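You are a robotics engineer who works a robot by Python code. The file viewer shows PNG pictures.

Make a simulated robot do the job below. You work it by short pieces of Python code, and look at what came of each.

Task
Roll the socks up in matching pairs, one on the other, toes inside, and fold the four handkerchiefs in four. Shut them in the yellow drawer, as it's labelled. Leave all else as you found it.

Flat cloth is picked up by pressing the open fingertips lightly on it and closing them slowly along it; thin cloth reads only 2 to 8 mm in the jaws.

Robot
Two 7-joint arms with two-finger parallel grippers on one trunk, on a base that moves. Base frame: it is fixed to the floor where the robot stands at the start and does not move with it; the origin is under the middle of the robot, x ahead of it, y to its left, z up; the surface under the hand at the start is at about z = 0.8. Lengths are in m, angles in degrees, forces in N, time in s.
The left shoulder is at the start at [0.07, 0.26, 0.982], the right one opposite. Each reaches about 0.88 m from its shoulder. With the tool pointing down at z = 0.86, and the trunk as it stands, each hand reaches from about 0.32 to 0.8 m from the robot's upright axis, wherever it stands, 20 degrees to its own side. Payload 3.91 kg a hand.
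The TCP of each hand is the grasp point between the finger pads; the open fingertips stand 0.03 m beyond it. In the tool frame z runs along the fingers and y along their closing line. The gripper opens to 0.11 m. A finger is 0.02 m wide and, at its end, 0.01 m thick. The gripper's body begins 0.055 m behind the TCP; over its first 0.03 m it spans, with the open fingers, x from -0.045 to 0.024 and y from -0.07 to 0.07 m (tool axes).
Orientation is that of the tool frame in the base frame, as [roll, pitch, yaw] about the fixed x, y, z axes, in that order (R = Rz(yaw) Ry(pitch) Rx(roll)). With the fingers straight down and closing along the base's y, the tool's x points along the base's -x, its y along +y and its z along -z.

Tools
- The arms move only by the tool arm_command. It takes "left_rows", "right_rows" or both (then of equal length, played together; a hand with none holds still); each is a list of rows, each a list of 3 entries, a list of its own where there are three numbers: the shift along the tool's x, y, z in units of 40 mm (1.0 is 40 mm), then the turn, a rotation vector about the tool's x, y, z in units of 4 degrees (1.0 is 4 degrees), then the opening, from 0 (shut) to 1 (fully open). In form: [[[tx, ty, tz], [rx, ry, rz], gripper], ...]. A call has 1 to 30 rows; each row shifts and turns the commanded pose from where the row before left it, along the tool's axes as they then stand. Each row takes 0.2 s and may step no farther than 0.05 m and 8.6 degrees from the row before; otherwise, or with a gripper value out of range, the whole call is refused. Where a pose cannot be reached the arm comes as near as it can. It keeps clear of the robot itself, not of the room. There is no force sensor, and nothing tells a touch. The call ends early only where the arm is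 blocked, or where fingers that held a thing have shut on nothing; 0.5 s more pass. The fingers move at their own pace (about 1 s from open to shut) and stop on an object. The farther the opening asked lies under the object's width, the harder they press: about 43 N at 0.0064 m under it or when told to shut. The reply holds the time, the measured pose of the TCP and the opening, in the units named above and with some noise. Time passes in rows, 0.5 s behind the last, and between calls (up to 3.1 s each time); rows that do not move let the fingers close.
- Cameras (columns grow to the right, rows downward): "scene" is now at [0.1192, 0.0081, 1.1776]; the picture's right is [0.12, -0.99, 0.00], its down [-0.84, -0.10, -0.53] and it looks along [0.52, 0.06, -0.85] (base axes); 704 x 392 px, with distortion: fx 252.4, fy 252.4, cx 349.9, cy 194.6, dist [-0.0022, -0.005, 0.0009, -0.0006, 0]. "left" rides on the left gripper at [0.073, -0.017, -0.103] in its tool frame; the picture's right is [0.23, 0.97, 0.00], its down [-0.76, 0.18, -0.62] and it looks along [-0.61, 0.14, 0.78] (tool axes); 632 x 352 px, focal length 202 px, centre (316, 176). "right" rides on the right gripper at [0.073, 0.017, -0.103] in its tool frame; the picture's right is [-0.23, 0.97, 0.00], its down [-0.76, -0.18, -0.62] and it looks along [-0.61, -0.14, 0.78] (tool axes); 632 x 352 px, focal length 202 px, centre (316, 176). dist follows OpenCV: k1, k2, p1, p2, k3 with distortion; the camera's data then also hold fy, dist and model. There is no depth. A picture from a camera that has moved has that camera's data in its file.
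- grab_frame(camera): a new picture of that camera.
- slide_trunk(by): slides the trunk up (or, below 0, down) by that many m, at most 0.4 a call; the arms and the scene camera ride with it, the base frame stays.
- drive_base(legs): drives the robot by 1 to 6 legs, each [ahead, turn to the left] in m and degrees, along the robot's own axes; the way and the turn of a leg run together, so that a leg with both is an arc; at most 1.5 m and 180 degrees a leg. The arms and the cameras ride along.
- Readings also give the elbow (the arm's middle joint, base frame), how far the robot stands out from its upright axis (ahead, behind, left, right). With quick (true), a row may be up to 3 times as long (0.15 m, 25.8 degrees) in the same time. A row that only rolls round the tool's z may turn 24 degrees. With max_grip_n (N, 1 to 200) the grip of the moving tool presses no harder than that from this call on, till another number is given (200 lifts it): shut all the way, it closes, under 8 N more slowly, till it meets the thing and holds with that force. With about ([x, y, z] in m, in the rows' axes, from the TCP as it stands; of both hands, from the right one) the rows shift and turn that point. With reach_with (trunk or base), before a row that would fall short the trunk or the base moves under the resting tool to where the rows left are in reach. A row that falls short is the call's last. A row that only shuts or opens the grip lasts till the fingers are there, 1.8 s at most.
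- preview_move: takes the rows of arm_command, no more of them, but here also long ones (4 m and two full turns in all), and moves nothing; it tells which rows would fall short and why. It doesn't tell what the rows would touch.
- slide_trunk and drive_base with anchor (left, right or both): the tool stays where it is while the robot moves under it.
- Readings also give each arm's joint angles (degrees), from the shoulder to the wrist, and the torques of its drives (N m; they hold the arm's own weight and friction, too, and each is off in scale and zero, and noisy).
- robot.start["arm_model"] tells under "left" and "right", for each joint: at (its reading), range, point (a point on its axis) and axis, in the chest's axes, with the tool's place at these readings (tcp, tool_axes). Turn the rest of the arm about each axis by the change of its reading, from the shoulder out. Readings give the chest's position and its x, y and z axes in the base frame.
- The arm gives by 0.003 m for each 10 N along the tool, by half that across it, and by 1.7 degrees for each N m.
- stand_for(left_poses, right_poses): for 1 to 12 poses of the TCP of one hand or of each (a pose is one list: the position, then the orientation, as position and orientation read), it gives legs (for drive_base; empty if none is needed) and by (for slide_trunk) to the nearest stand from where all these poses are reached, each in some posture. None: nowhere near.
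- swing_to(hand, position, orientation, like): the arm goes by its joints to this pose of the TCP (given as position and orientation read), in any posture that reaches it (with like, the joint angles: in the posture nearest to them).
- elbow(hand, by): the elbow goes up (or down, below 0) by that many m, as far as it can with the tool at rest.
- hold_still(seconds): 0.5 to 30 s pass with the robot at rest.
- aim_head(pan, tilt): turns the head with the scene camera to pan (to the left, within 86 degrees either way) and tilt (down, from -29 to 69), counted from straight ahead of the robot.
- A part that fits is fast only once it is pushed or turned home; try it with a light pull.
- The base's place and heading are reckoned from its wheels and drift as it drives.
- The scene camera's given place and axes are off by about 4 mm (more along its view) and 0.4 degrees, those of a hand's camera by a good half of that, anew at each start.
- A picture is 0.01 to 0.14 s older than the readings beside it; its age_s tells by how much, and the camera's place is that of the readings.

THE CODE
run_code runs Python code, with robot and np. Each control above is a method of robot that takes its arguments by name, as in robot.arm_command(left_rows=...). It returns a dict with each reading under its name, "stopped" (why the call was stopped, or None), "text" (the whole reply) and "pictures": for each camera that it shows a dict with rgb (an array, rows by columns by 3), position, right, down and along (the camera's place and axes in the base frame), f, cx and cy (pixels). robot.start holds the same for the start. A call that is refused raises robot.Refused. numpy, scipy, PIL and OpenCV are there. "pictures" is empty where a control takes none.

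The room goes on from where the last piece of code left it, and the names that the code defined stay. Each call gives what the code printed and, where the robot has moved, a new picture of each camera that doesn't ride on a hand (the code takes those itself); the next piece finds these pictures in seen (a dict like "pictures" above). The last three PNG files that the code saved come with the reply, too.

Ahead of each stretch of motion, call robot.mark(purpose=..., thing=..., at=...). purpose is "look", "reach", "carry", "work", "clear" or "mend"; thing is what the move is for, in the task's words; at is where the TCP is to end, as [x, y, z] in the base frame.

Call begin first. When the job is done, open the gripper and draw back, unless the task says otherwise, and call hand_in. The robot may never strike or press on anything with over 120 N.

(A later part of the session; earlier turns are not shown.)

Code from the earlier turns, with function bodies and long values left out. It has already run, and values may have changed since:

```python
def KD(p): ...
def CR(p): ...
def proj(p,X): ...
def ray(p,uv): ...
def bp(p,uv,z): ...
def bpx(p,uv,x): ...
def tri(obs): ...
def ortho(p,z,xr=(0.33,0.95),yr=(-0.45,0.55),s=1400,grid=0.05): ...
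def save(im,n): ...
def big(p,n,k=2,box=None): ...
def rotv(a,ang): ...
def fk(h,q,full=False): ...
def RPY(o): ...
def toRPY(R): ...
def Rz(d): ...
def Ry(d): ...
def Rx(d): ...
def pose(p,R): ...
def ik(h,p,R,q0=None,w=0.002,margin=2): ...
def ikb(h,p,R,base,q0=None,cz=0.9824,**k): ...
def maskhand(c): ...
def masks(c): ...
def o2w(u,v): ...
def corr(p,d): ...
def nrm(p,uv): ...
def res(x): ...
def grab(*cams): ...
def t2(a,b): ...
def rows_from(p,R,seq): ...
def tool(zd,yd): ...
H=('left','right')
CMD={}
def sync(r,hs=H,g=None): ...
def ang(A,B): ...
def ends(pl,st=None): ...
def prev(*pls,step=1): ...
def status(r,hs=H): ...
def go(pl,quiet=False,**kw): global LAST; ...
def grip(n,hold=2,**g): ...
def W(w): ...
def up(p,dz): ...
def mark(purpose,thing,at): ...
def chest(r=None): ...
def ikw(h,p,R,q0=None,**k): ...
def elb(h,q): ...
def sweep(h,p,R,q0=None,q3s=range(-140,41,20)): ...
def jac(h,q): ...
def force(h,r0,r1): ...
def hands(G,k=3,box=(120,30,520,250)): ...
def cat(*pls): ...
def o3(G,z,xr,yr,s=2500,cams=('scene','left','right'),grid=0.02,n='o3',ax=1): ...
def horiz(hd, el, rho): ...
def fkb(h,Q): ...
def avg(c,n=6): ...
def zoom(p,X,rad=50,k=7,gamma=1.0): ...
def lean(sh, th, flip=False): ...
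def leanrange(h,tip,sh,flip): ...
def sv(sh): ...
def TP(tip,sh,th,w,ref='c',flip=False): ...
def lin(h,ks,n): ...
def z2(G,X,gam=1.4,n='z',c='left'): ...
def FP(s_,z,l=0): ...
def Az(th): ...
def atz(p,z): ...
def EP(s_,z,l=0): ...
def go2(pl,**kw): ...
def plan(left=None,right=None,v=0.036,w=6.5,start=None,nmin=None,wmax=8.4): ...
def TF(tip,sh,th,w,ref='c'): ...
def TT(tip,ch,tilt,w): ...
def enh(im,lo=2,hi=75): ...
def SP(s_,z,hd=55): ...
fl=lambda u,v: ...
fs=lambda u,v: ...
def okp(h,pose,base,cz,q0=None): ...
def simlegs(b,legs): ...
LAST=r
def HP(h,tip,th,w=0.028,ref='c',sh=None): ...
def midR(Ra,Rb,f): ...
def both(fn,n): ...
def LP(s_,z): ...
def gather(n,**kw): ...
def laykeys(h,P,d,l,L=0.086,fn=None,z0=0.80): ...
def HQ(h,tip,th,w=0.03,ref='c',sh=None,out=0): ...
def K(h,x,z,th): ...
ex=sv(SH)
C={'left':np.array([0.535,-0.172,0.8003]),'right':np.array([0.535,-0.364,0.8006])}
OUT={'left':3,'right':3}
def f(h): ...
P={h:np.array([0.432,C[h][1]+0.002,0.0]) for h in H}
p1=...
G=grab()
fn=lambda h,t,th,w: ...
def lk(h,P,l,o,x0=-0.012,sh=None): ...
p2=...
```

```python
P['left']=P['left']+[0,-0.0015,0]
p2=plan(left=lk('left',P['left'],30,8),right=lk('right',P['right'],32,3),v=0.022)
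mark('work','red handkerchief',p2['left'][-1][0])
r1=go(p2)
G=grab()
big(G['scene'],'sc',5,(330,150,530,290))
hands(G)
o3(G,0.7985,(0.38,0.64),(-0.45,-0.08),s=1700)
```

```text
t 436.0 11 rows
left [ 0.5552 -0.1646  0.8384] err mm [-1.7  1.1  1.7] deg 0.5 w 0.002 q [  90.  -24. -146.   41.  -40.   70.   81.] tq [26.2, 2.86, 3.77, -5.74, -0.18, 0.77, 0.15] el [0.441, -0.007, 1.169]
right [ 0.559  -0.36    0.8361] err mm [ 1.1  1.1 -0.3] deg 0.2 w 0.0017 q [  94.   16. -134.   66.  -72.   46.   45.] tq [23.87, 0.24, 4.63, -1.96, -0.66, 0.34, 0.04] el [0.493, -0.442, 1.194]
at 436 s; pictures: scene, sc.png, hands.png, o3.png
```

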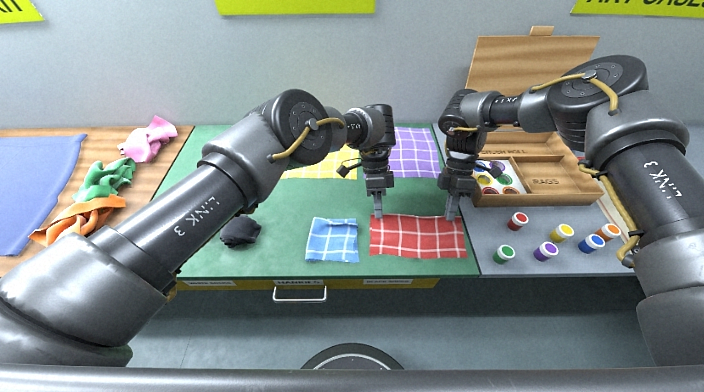

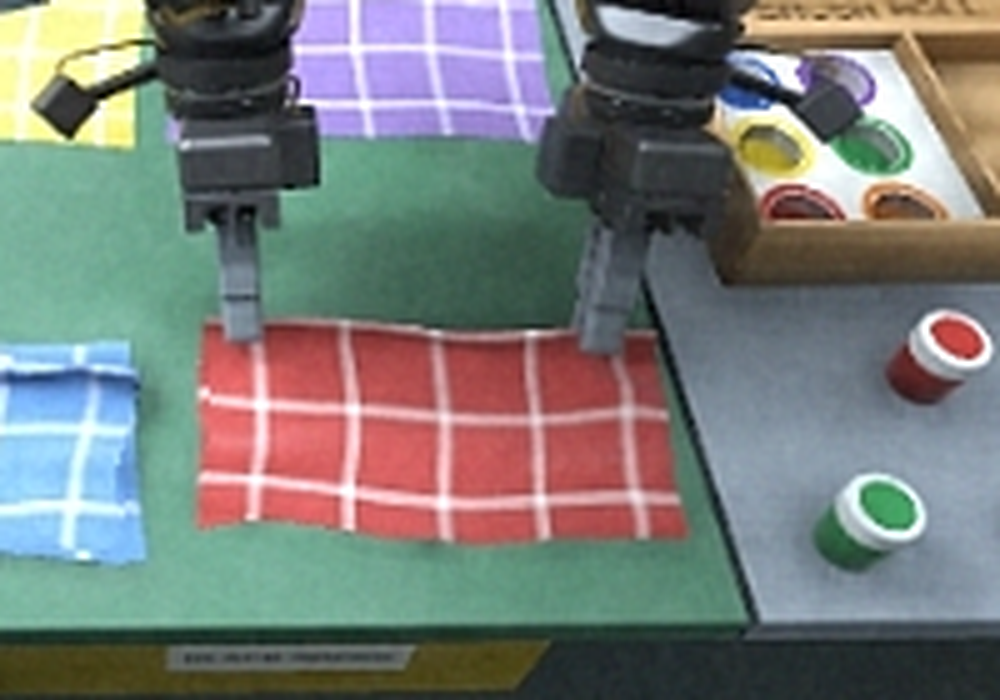

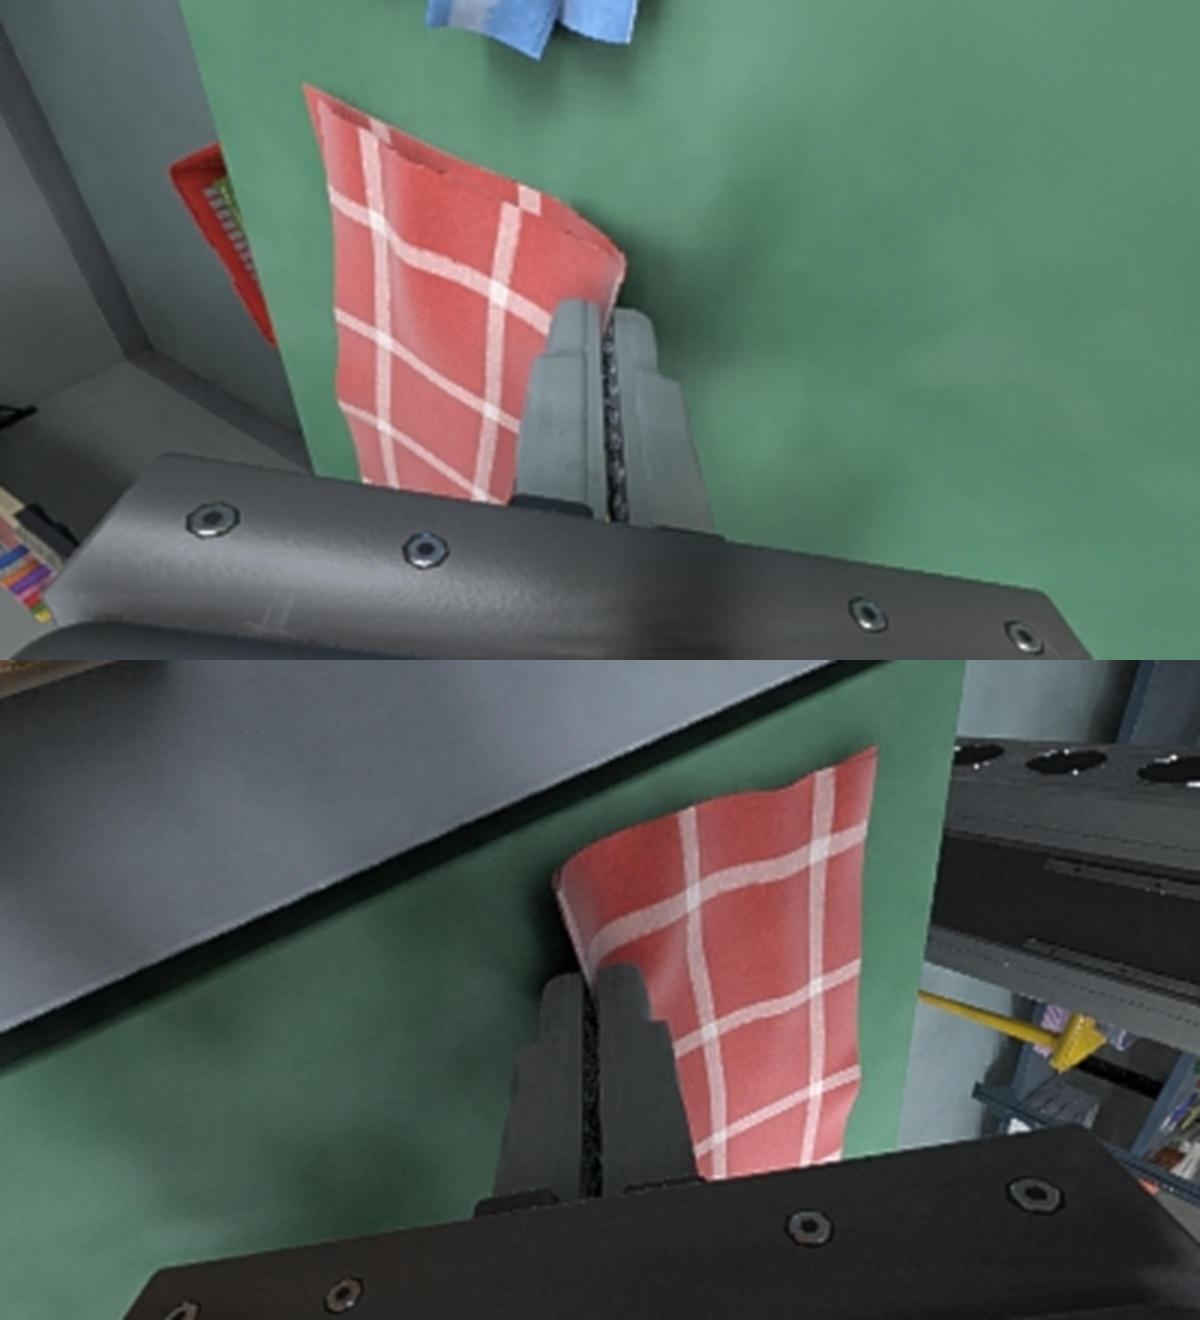

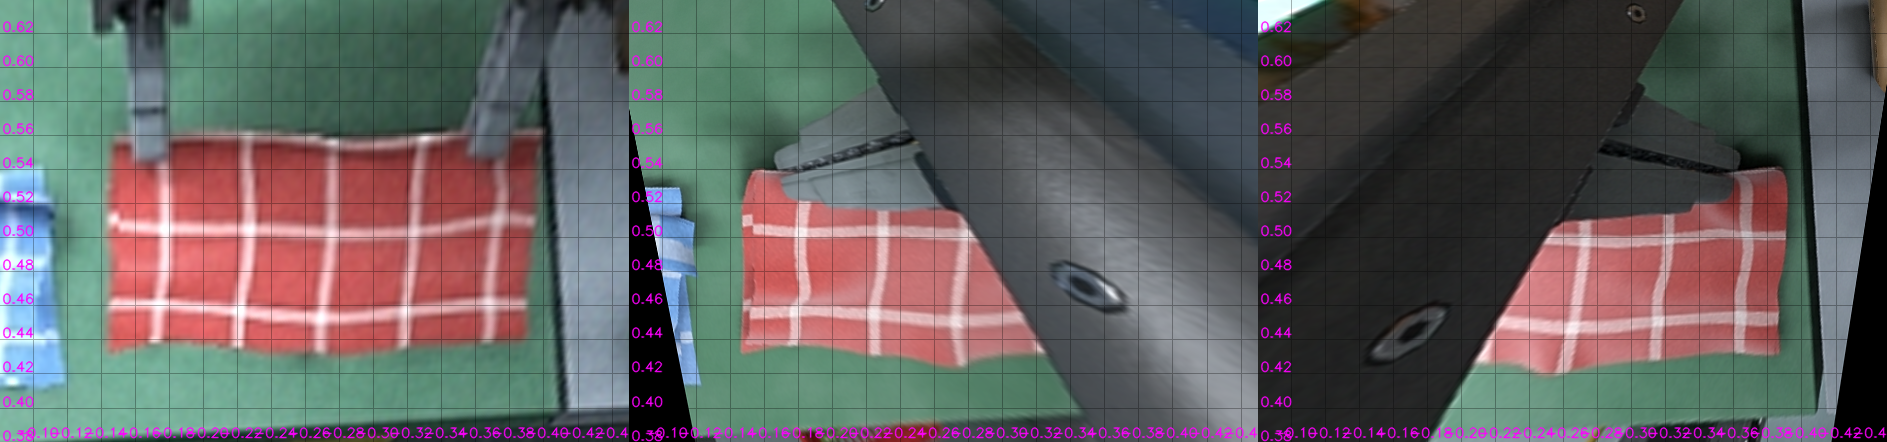

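```python
T0={h:P[h]+ex*0.110+[0,0,0.811] for h in H}
LN={'left':(30,8),'right':(32,3)}
def rel(h):
    l,o=LN[h]
    return [HQ(h,T0[h]+[0,0,0.001],l*0.85,0.015,'A',out=o),HQ(h,T0[h]+ex*0.008+[0,0,-0.002],l*0.25,0.034,'A',out=3),HQ(h,T0[h]+ex*0.028+[0,0,-0.005],0,0.04,'A',out=3)]
p1=both(rel,[2,3,2])
p2=plan(**{h:[HQ(h,T0[h]+ex*0.055+[0,0,0.012],0,0.044,out=3),HQ(h,T0[h]+ex*0.085+[0,0.018,0.075],0,0.046,out=3)] for h in H},start=ends(p1))
prev(p1,p2)
# reach check for the far hankies
for bx in (0.17,0.19,0.21):
  for cz in (1.193,1.15):
    b=(bx,-0.115,2.8); res=[]
    for nm,ys,xc in (('pur',(-0.145,-0.342),0.822),('yel',(0.125,-0.072),0.807)):
        for h,y in zip(H,ys):
            res.append(''.join('Y' if okp(h,HQ(h,t,th,0.04,out=o),b,cz,q0=list(LAST[h+'_joint angles'])) is not None else '-' for t,th,o in (([xc,y,0.80],0,3),([0.575,y,0.915],8,3),([0.70,y,0.811],30,8))))
    print(bx,cz,res)
```

```text
12 rows: every row is in reach
0.17 1.193 ['-Y-', 'YYY', 'YYY', 'YY-']
0.17 1.15 ['-Y-', 'YYY', 'YYY', 'YYY']
0.19 1.193 ['-Y-', 'YYY', 'YYY', 'YYY']
0.19 1.15 ['-YY', 'YYY', 'YYY', 'YYY']
0.21 1.193 ['-YY', 'YYY', 'YYY', 'YYY']
0.21 1.15 ['-YY', 'YYY', 'YYY', 'YYY']
at 436 s; pictures: scene
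```

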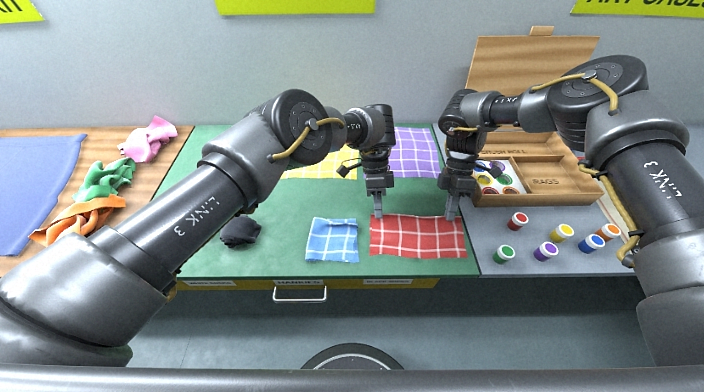

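```python
mark('clear','red handkerchief',p2['left'][-1][0])
go(cat(p1,p2))
G={c:avg(c,4) for c in ['scene','left','right']}
big(G['scene'],'sc',2)
big(G['right'],'r',2)
o3(G,0.7985,(0.38,0.98),(-0.55,0.2),s=1100,cams=('scene',),grid=0.05)
```

```text
t 438.9 12 rows
left [ 0.6271 -0.1476  0.9168] err mm [0.2 0.9 0.8] deg 0.2 w 0.0455 q [ 101.  -16. -122.   54.  -63.   29.   73.] tq [26.59, 4.09, 6.79, -5.14, -0.14, 0.04, 0.13] el [0.452, 0.031, 1.243]
right [ 0.6276 -0.3407  0.916 ] err mm [0.6 1.5 0. ] deg 0.4 w 0.0446 q [ 105.   28. -121.   88.  -63.   15.   63.] tq [21.96, -0.18, 6.63, -1.74, 0.15, 0.05, -0.04] el [0.466, -0.511, 1.266]
at 439 s; pictures: scene, sc.png, r.png, o3.png
```

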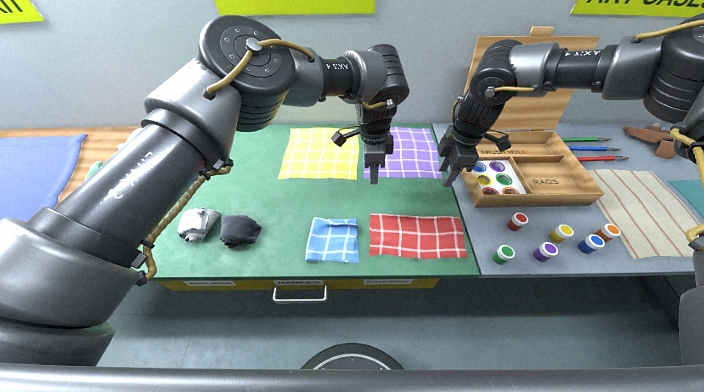

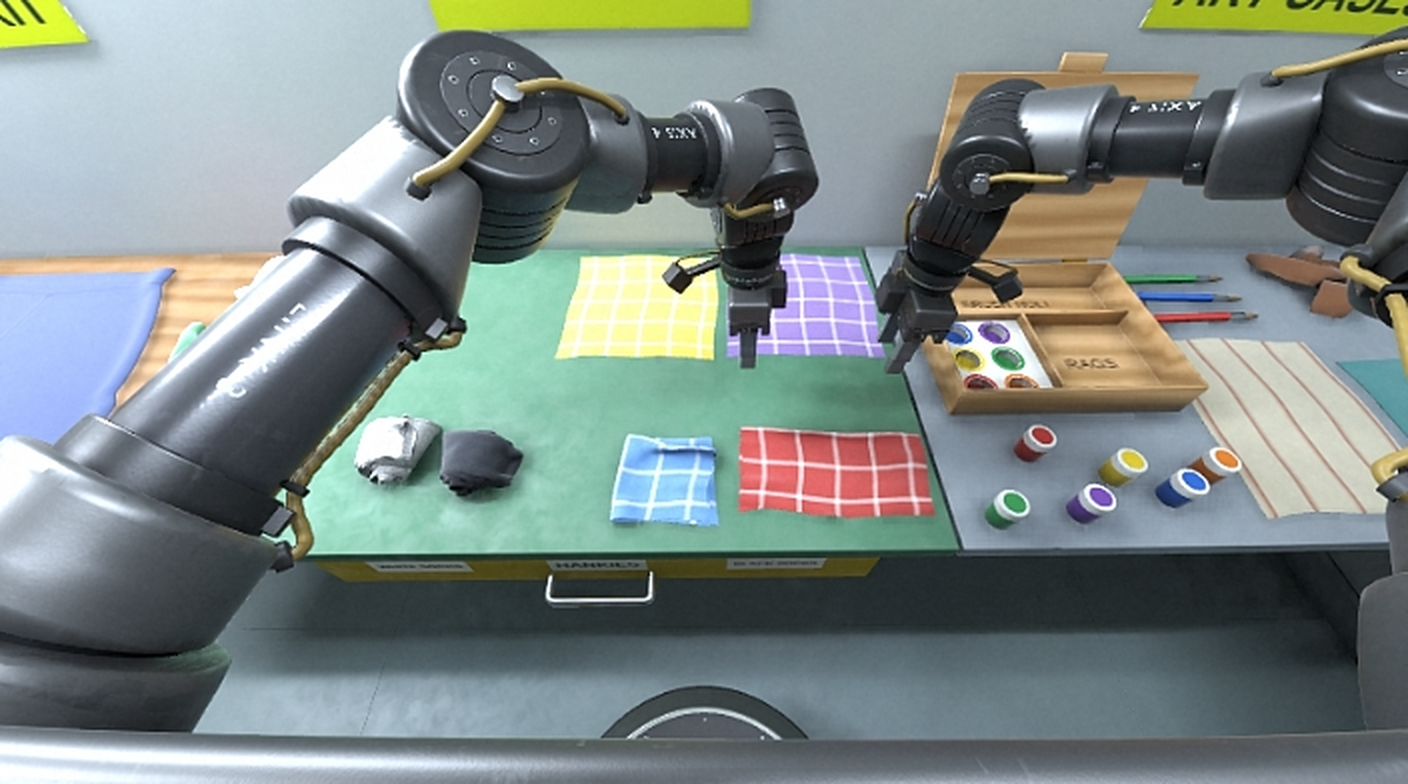

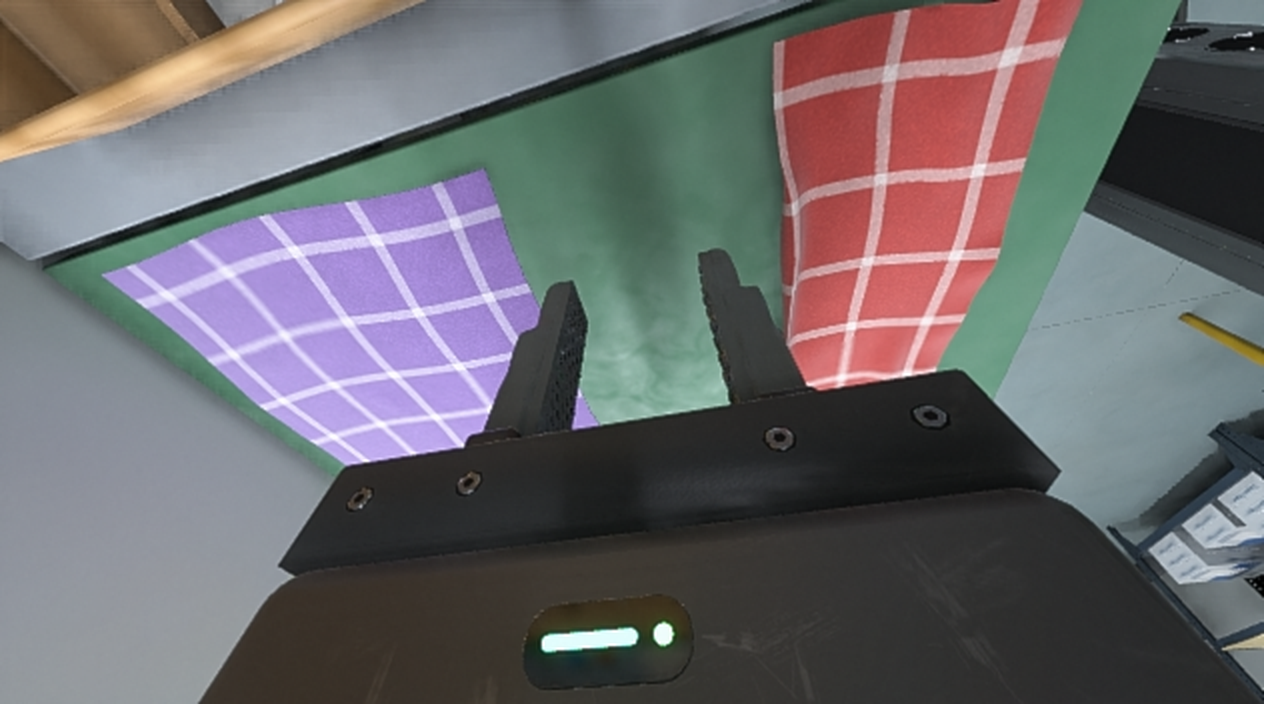

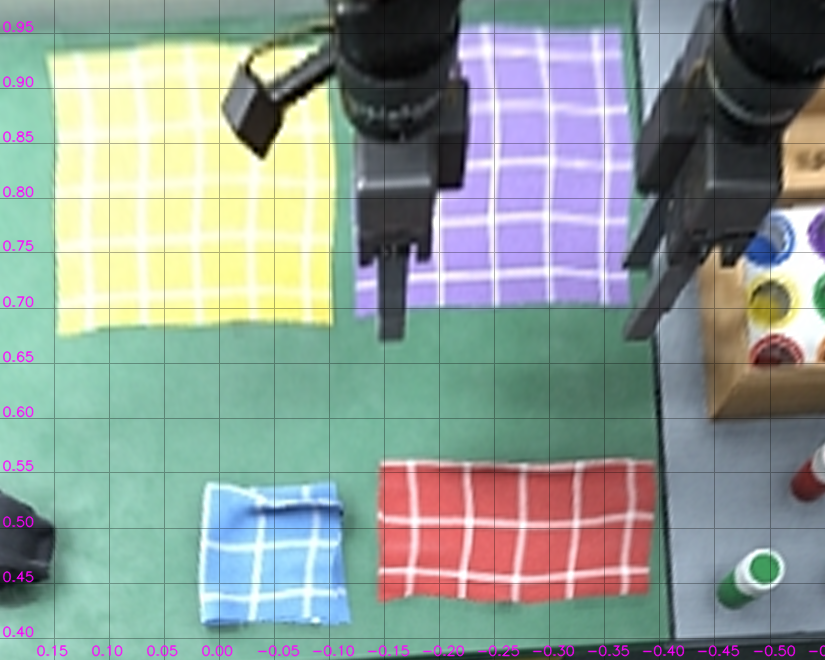

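```python
S=G['scene']
print('front-left bottom',bp(S,np.array([948,414])/2,0.7985),'front-right bottom',bp(S,np.array([1182,410])/2,0.7985))
for z in (0.84,0.85,0.86,0.87):
    print(z,'FL top',bp(S,np.array([952,391])/2,z),'FR top',bp(S,np.array([1208,388])/2,z),'BL top',bp(S,np.array([905,265])/2,z),'BR',bp(S,np.array([1113,262])/2,z),'R cam edge',bp(G['right'],np.array([0,162])/2,z),bp(G['right'],np.array([420,0])/2,z))
for x in (0.85,0.9,0.95): print('lid top left',bpx(S,np.array([958,72])/2,x),'right',bpx(S,np.array([1199,73])/2,x))
print({k:v for k,v in LAST.items() if k not in('pictures','text') and 'left_' not in k and 'right_' not in k})
```

```text
front-left bottom [ 0.5967 -0.4447  0.7985] front-right bottom [ 0.6211 -0.7876  0.7985]
0.84 FL top [ 0.6062 -0.4368  0.84  ] FR top [ 0.63   -0.7979  0.84  ] BL top [ 0.8785 -0.425   0.84  ] BR [ 0.9058 -0.7873  0.84  ] R cam edge [ 0.8703 -0.423   0.84  ] [ 0.6791 -0.4323  0.84  ]
0.85 FL top [ 0.5982 -0.4309  0.85  ] FR top [ 0.6216 -0.7856  0.85  ] BL top [ 0.8657 -0.4194  0.85  ] BR [ 0.8924 -0.7752  0.85  ] R cam edge [ 0.8555 -0.4228  0.85  ] [ 0.6753 -0.4316  0.85  ]
0.86 FL top [ 0.5902 -0.4251  0.86  ] FR top [ 0.6132 -0.7732  0.86  ] BL top [ 0.8528 -0.4138  0.86  ] BR [ 0.8791 -0.7631  0.86  ] R cam edge [ 0.8407 -0.4226  0.86  ] [ 0.6715 -0.4308  0.86  ]
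0.87 FL top [ 0.5823 -0.4193  0.87  ] FR top [ 0.6048 -0.7609  0.87  ] BL top [ 0.8399 -0.4082  0.87  ] BR [ 0.8657 -0.7509  0.87  ] R cam edge [ 0.8258 -0.4224  0.87  ] [ 0.6677 -0.4301  0.87  ]
lid top left [ 0.85   -0.3863  1.1501] right [ 0.85   -0.6674  1.1569]
lid top left [ 0.9    -0.4062  1.1322] right [ 0.9    -0.7077  1.1395]
lid top left [ 0.95   -0.4261  1.1142] right [ 0.95   -0.7481  1.1221]
{'stopped': None, 'time': 438.9, "left joints allow a turn about the tool's z of": [270.0, -110.0], "right joints allow a turn about the tool's z of": [110.0, -240.0], 'trunk travel left (down, up)': [-0.703, 0.237], 'robot x, y, heading': [0.0367, -0.1217, 2.8], 'stands out': [0.65, 0.28, 0.33, 0.49], 'chest position': [0.0361, -0.121, 1.1937], 'chest axes': [[0.9988, 0.0492, -0.0003], [-0.0492, 0.9988, 0.0001], [0.0004, -0.0001, 1.0]], 'head pan, tilt': [0.0, 52.1]}
at 439 s; pictures: none, as the robot has not moved
```

```python
def poses(nm):
    ys,xc={'pur':((-0.145,-0.340),0.828),'yel':((0.123,-0.072),0.811)}[nm]
    return {h:[HQ(h,t,th,0.04,sh=2,out=o) for t,th,o in (([xc,y,0.80],0,3),([xc-0.02,y,0.90],0,3),([0.585,y,0.915],8,3),([0.71,y,0.811],30,5))] for h,y in zip(H,ys)}
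PS={n:poses(n) for n in ('pur','yel')}
Q0={'left':[96,-12,-118,70,-62,15,85],'right':[100,25,-121,85,-62,10,65]}
def test(nm,b,cz=1.193):
    return ' '.join(''.join('Y' if okp(h,p,b,cz,q0=Q0[h]) is not None else '-' for p in PS[nm][h]) for h in H)
b0=(0.0367,-0.1217,2.8)
for L in (0.19,0.22):
  for t in (0,-6,-12,-18):
    b=simlegs(b0,[[L,t]]); print(L,t,b.round(3),'pur',test('pur',b),' yel',test('yel',b))
```

```text
0.19 0 [ 0.226 -0.112  2.8  ] pur -YYY YYYY  yel YYYY YYYY
0.19 -6 [ 0.227 -0.122 -3.2  ] pur YYYY YYYY  yel YYYY -YY-
0.19 -12 [ 0.226 -0.132 -9.2  ] pur YYYY YYYY  yel YY-Y --Y-
0.19 -18 [  0.225  -0.142 -15.2  ] pur YYYY YYY-  yel YY-Y ----
0.22 0 [ 0.256 -0.111  2.8  ] pur YYYY YY-Y  yel YYYY YYYY
0.22 -6 [ 0.257 -0.122 -3.2  ] pur YYYY YYYY  yel YY-Y YYY-
0.22 -12 [ 0.256 -0.134 -9.2  ] pur YYYY YYYY  yel YY-Y --Y-
0.22 -18 [  0.255  -0.145 -15.2  ] pur YYYY YYYY  yel YY-Y ----
at 439 s; pictures: none, as the robot has not moved
```

```python
for L in (0.19,0.205,0.22):
  for t in (-1.5,-3,-4.5):
    b=simlegs(b0,[[L,t]]); print(L,t,b.round(3),'pur',test('pur',b),' yel',test('yel',b),'| low',test('pur',b,1.16),test('yel',b,1.16))
```

```text
0.19 -1.5 [ 0.227 -0.115  1.3  ] pur YYYY YYYY  yel YYYY YYYY | low YYYY YYYY YYYY YYYY
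0.19 -3 [ 0.227 -0.117 -0.2  ] pur YYYY YYYY  yel YYYY YYYY | low YYYY YYYY YYYY YYYY
0.19 -4.5 [ 0.227 -0.12  -1.7  ] pur YYYY YYYY  yel YYYY YYY- | low YYYY YYYY YYYY YYY-
0.205 -1.5 [ 0.242 -0.114  1.3  ] pur YYYY YYYY  yel YYYY YYYY | low YYYY YYYY YYYY YYYY
0.205 -3 [ 0.242 -0.117 -0.2  ] pur YYYY YYYY  yel YYYY YYYY | low YYYY YYYY YYYY YYYY
0.205 -4.5 [ 0.242 -0.12  -1.7  ] pur YYYY YYYY  yel YYYY YYY- | low YYYY YYYY YYYY YYYY
0.22 -1.5 [ 0.257 -0.114  1.3  ] pur YYYY YY-Y  yel YYYY YYYY | low YYYY YY-Y YYYY YYYY
0.22 -3 [ 0.257 -0.117 -0.2  ] pur YYYY YYYY  yel YY-Y YYYY | low YYYY YY-Y YY-Y YYYY
0.22 -4.5 [ 0.257 -0.12  -1.7  ] pur YYYY YYYY  yel YY-Y YYYY | low YYYY YYYY YY-Y YYYY
at 439 s; pictures: none, as the robot has not moved
```

```python
mark('reach','purple handkerchief',[0.822,-0.16,0.916])
r=robot.drive_base(legs=[[0.198,-2.3]]); LAST=r; sync(r); print(r['stopped'],r['robot x, y, heading'],r['chest position']); status(r)
G={c:avg(c,4) for c in ['scene','left','right']}
big(G['scene'],'sc',2)
o3(G,0.7985,(0.66,1.0),(-0.45,-0.08),s=1700)
hands(G)
```

```text
None [0.2326, -0.1149, 0.7] [0.2335, -0.1157, 1.1935]
left [ 0.8222 -0.1669  0.9153] err mm [0. 0. 0.] deg 0.0 w 0.0455 q [ 101.  -16. -122.   54.  -63.   29.   73.] tq [26.68, 4.08, 6.18, -5.26, -0.09, 0.29, 0.07] el [0.654, 0.019, 1.243]
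right [ 0.815  -0.3597  0.9144] err mm [0. 0. 0.] deg 0.0 w 0.0446 q [ 104.   27. -121.   88.  -63.   15.   62.] tq [21.95, -1.63, 6.85, -2.64, 0.03, 0.12, 0.06] el [0.645, -0.523, 1.265]
at 441 s; pictures: scene, sc.png, o3.png, hands.png
```

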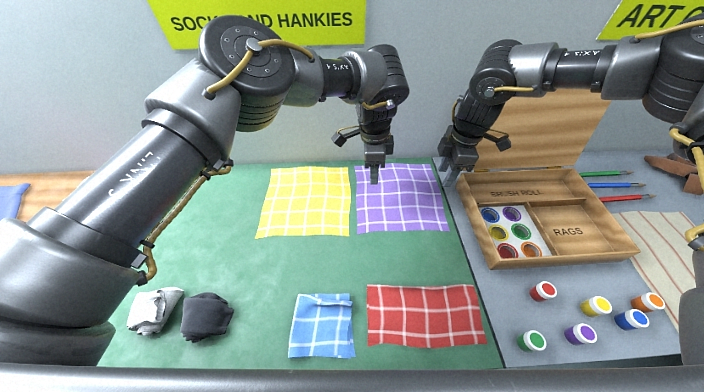

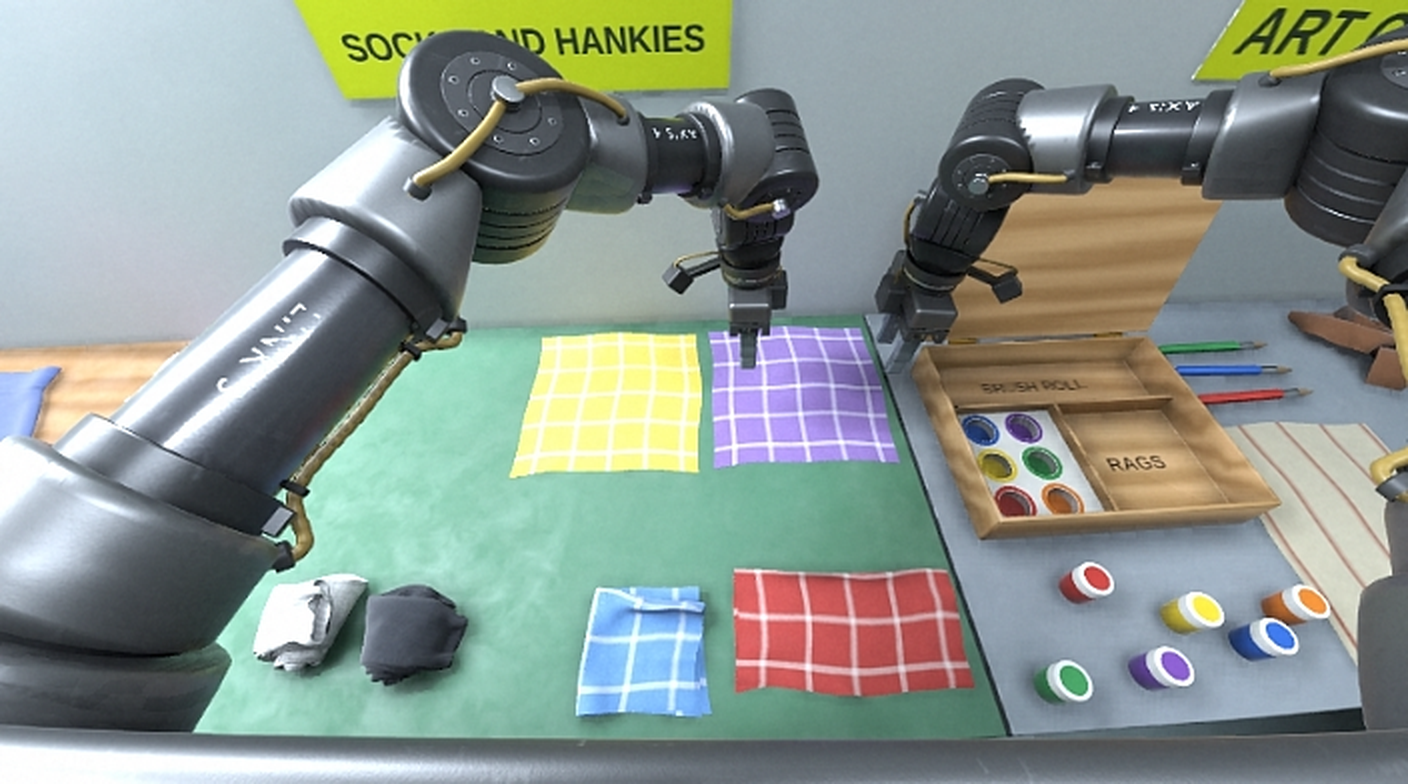

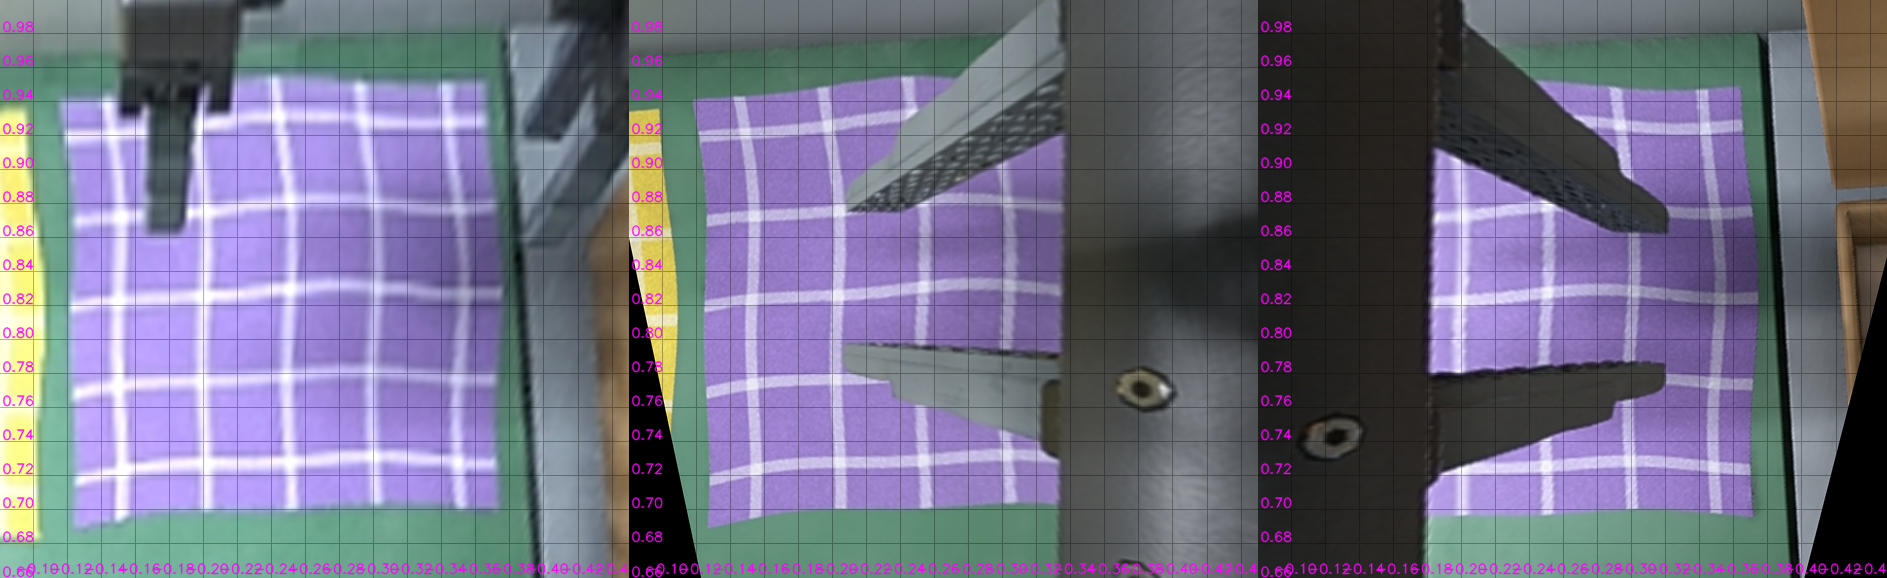

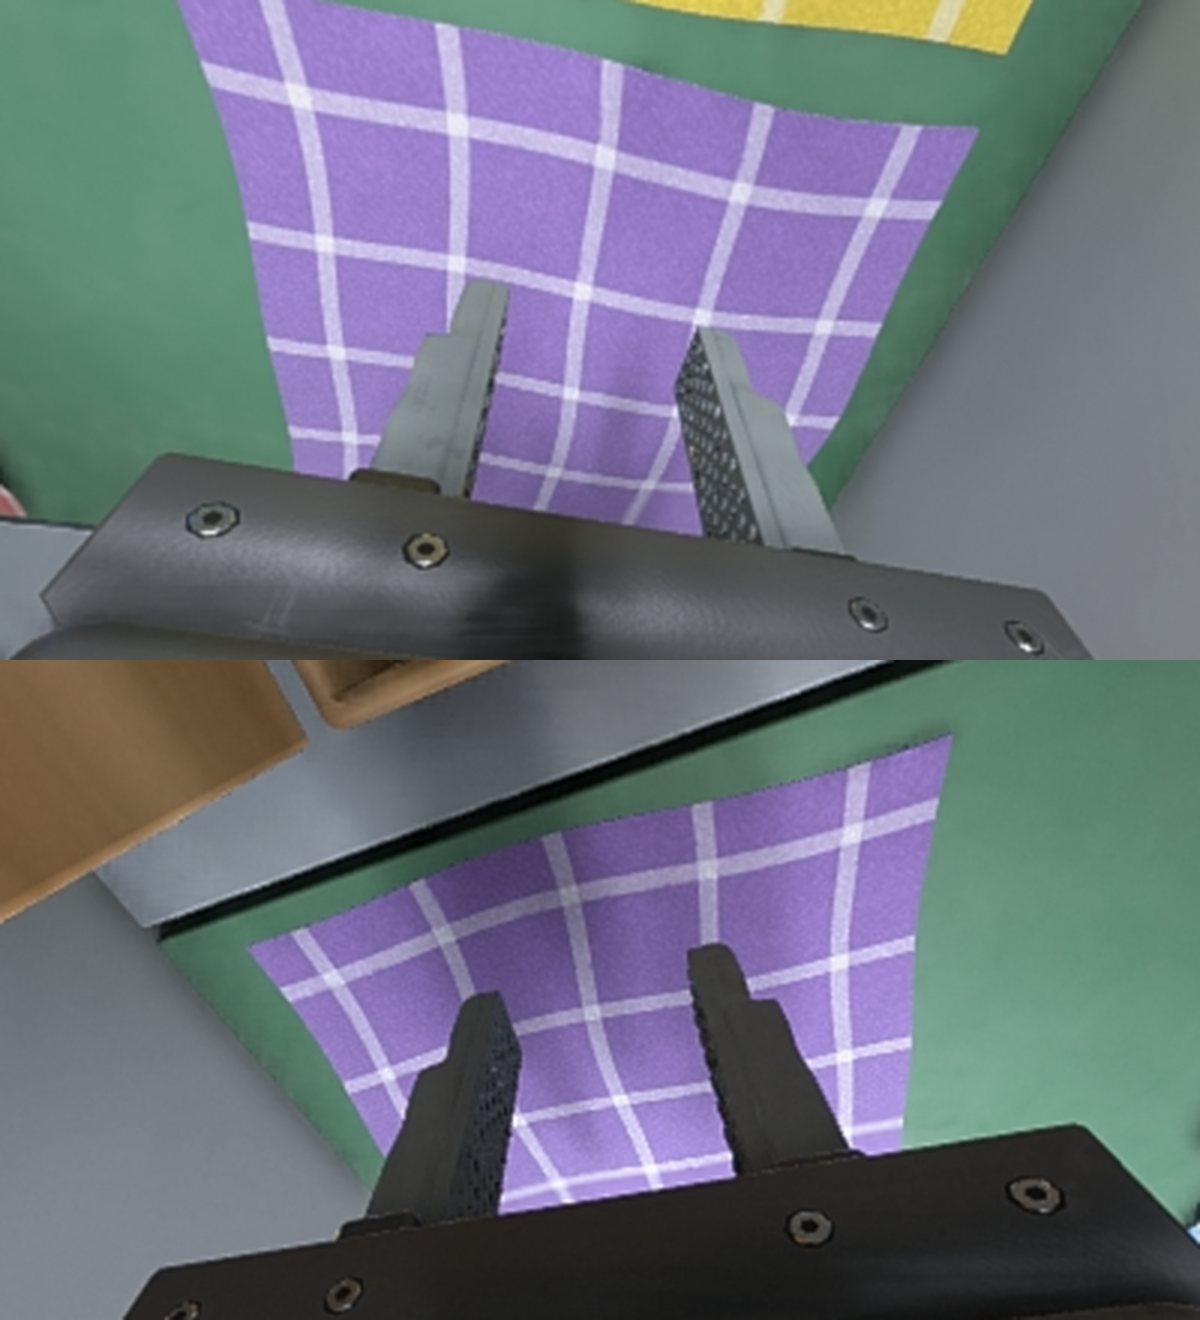

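```python
SH=1.5; ex=sv(SH); ey=sv(SH+90)
C={'left':np.array([0.818,-0.150,0.8004]),'right':np.array([0.8225,-0.345,0.8004])}
p1=plan(**{h:[HQ(h,atz(C[h],0.822),0,0.034,out=OUT[h]),HQ(h,C[h],0,0.034,out=OUT[h])] for h in H},nmin=[3,3])
prev(p1)
mark('reach','purple handkerchief',p1['left'][-1][0])
r0=go(p1)
G={c:avg(c,3) for c in ['scene','left','right']}
o3(G,0.7985,(0.66,1.0),(-0.45,-0.08),s=1700)
hands(G)
```

```text
6 rows: every row is in reach
t 442.5 6 rows
left [ 0.8165 -0.1485  0.8317] err mm [-1.5 -0.1  1.3] deg 0.1 w 0.0337 q [  91.  -14. -124.   53.  -59.   21.   74.] tq [25.9, 2.88, 6.49, -4.24, -0.08, 0.04, 0.14] el [0.661, 0.031, 1.184]
right [ 0.8205 -0.3469  0.8321] err mm [-2.  -0.3  1.7] deg 0.3 w 0.0347 q [  95.   24. -122.   81.  -58.   10.   58.] tq [22.91, 0.03, 5.99, -1.52, 0.18, -0.07, 0.01] el [0.661, -0.501, 1.207]
at 443 s; pictures: scene, o3.png, hands.png
```

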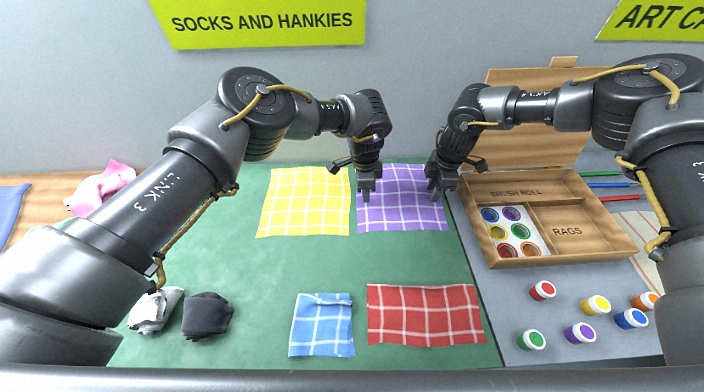

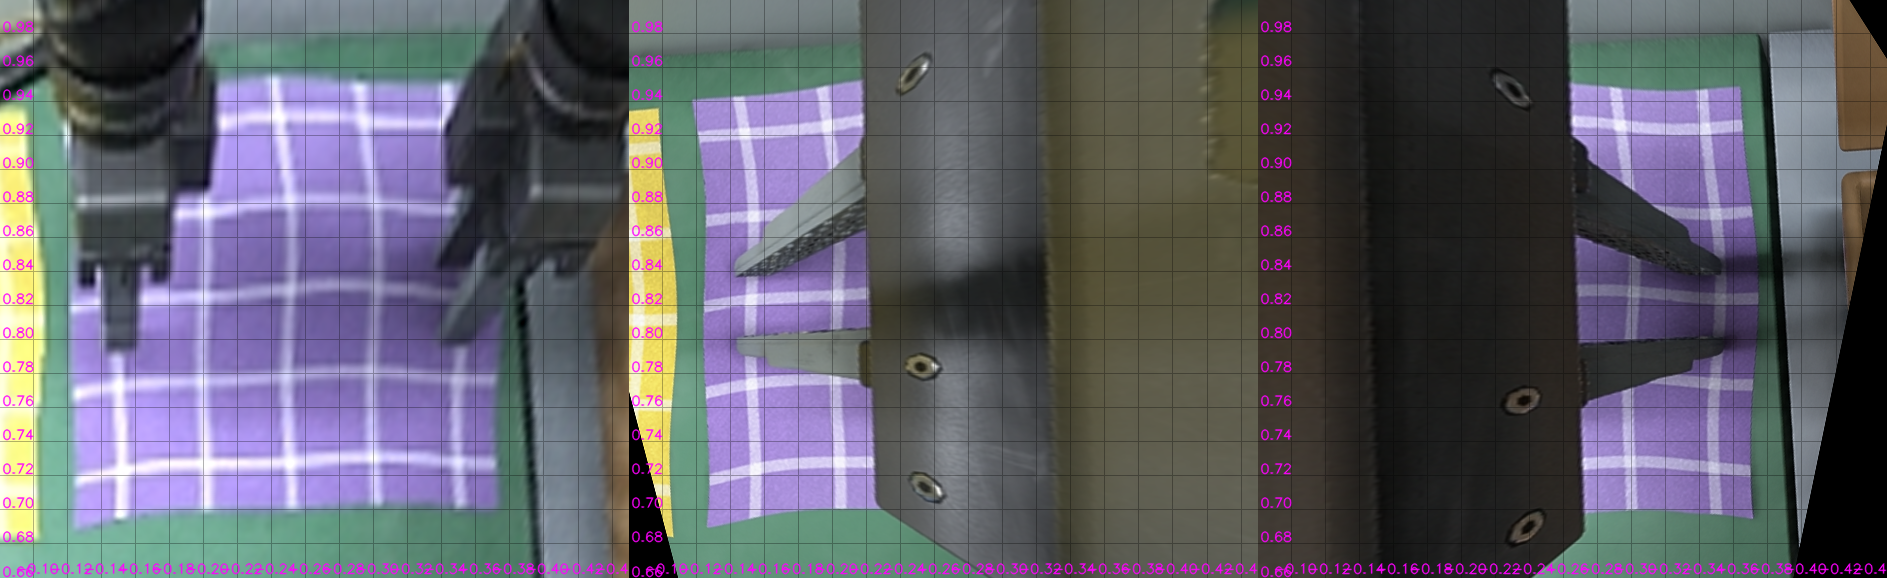

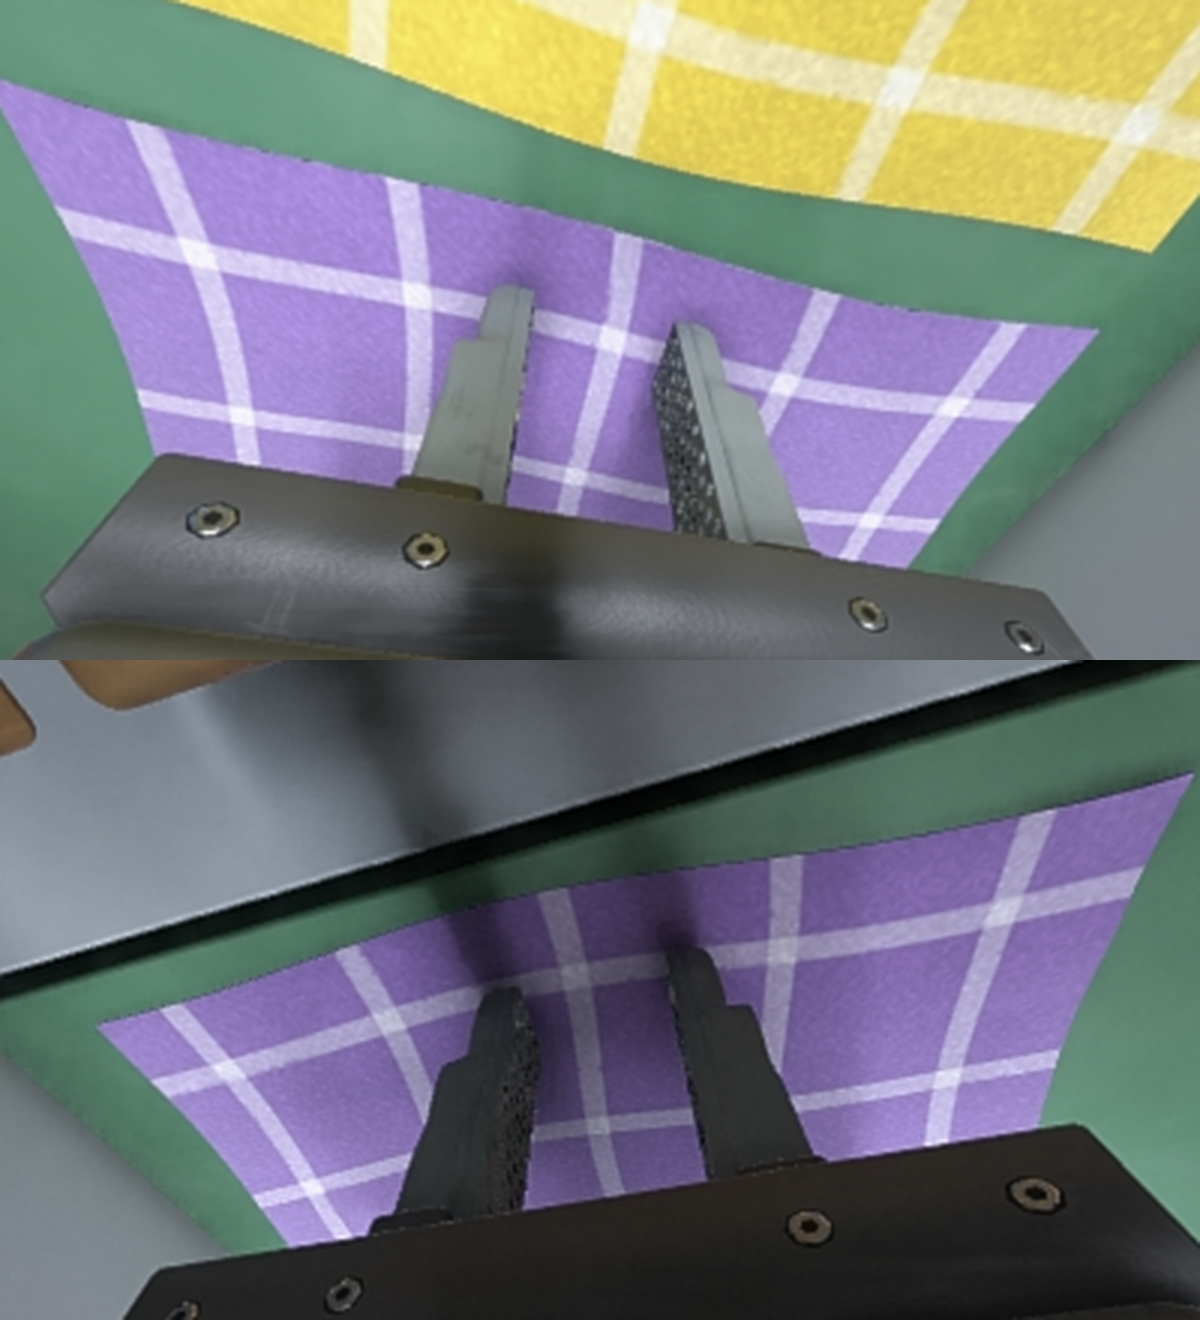

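```python
mark('work','purple handkerchief',CMD['left'][0])
def f(h): return [HQ(h,C[h]+[0,0,-0.0008],0,0.033,out=OUT[h]),HQ(h,C[h]+[0,0,-0.0006],0,0.0,out=OUT[h]),HQ(h,C[h]+[0,0,-0.0002],0,0.0,out=OUT[h])]
r1=go(both(f,[1,5,1]))
G={c:avg(c,3) for c in ['scene','left','right']}
o3(G,0.7985,(0.66,1.0),(-0.45,-0.08),s=1700)
hands(G)
```

```text
t 450.1 7 rows
left [ 0.8163 -0.1488  0.8317] err mm [-1.7 -0.4  1.5] deg 0.2 w 0.0017 q [  91.  -14. -124.   53.  -59.   21.   74.] tq [26.38, 2.79, 6.67, -4.2, -0.11, 0.03, 0.15] el [0.661, 0.03, 1.184]
right [ 0.8206 -0.3464  0.8317] err mm [-1.9  0.2  1.5] deg 0.2 w 0.0017 q [  95.   24. -122.   81.  -58.   10.   58.] tq [22.35, 0.04, 6.34, -1.14, 0.0, 0.02, 0.03] el [0.661, -0.5, 1.206]
at 450 s; pictures: scene, o3.png, hands.png
```

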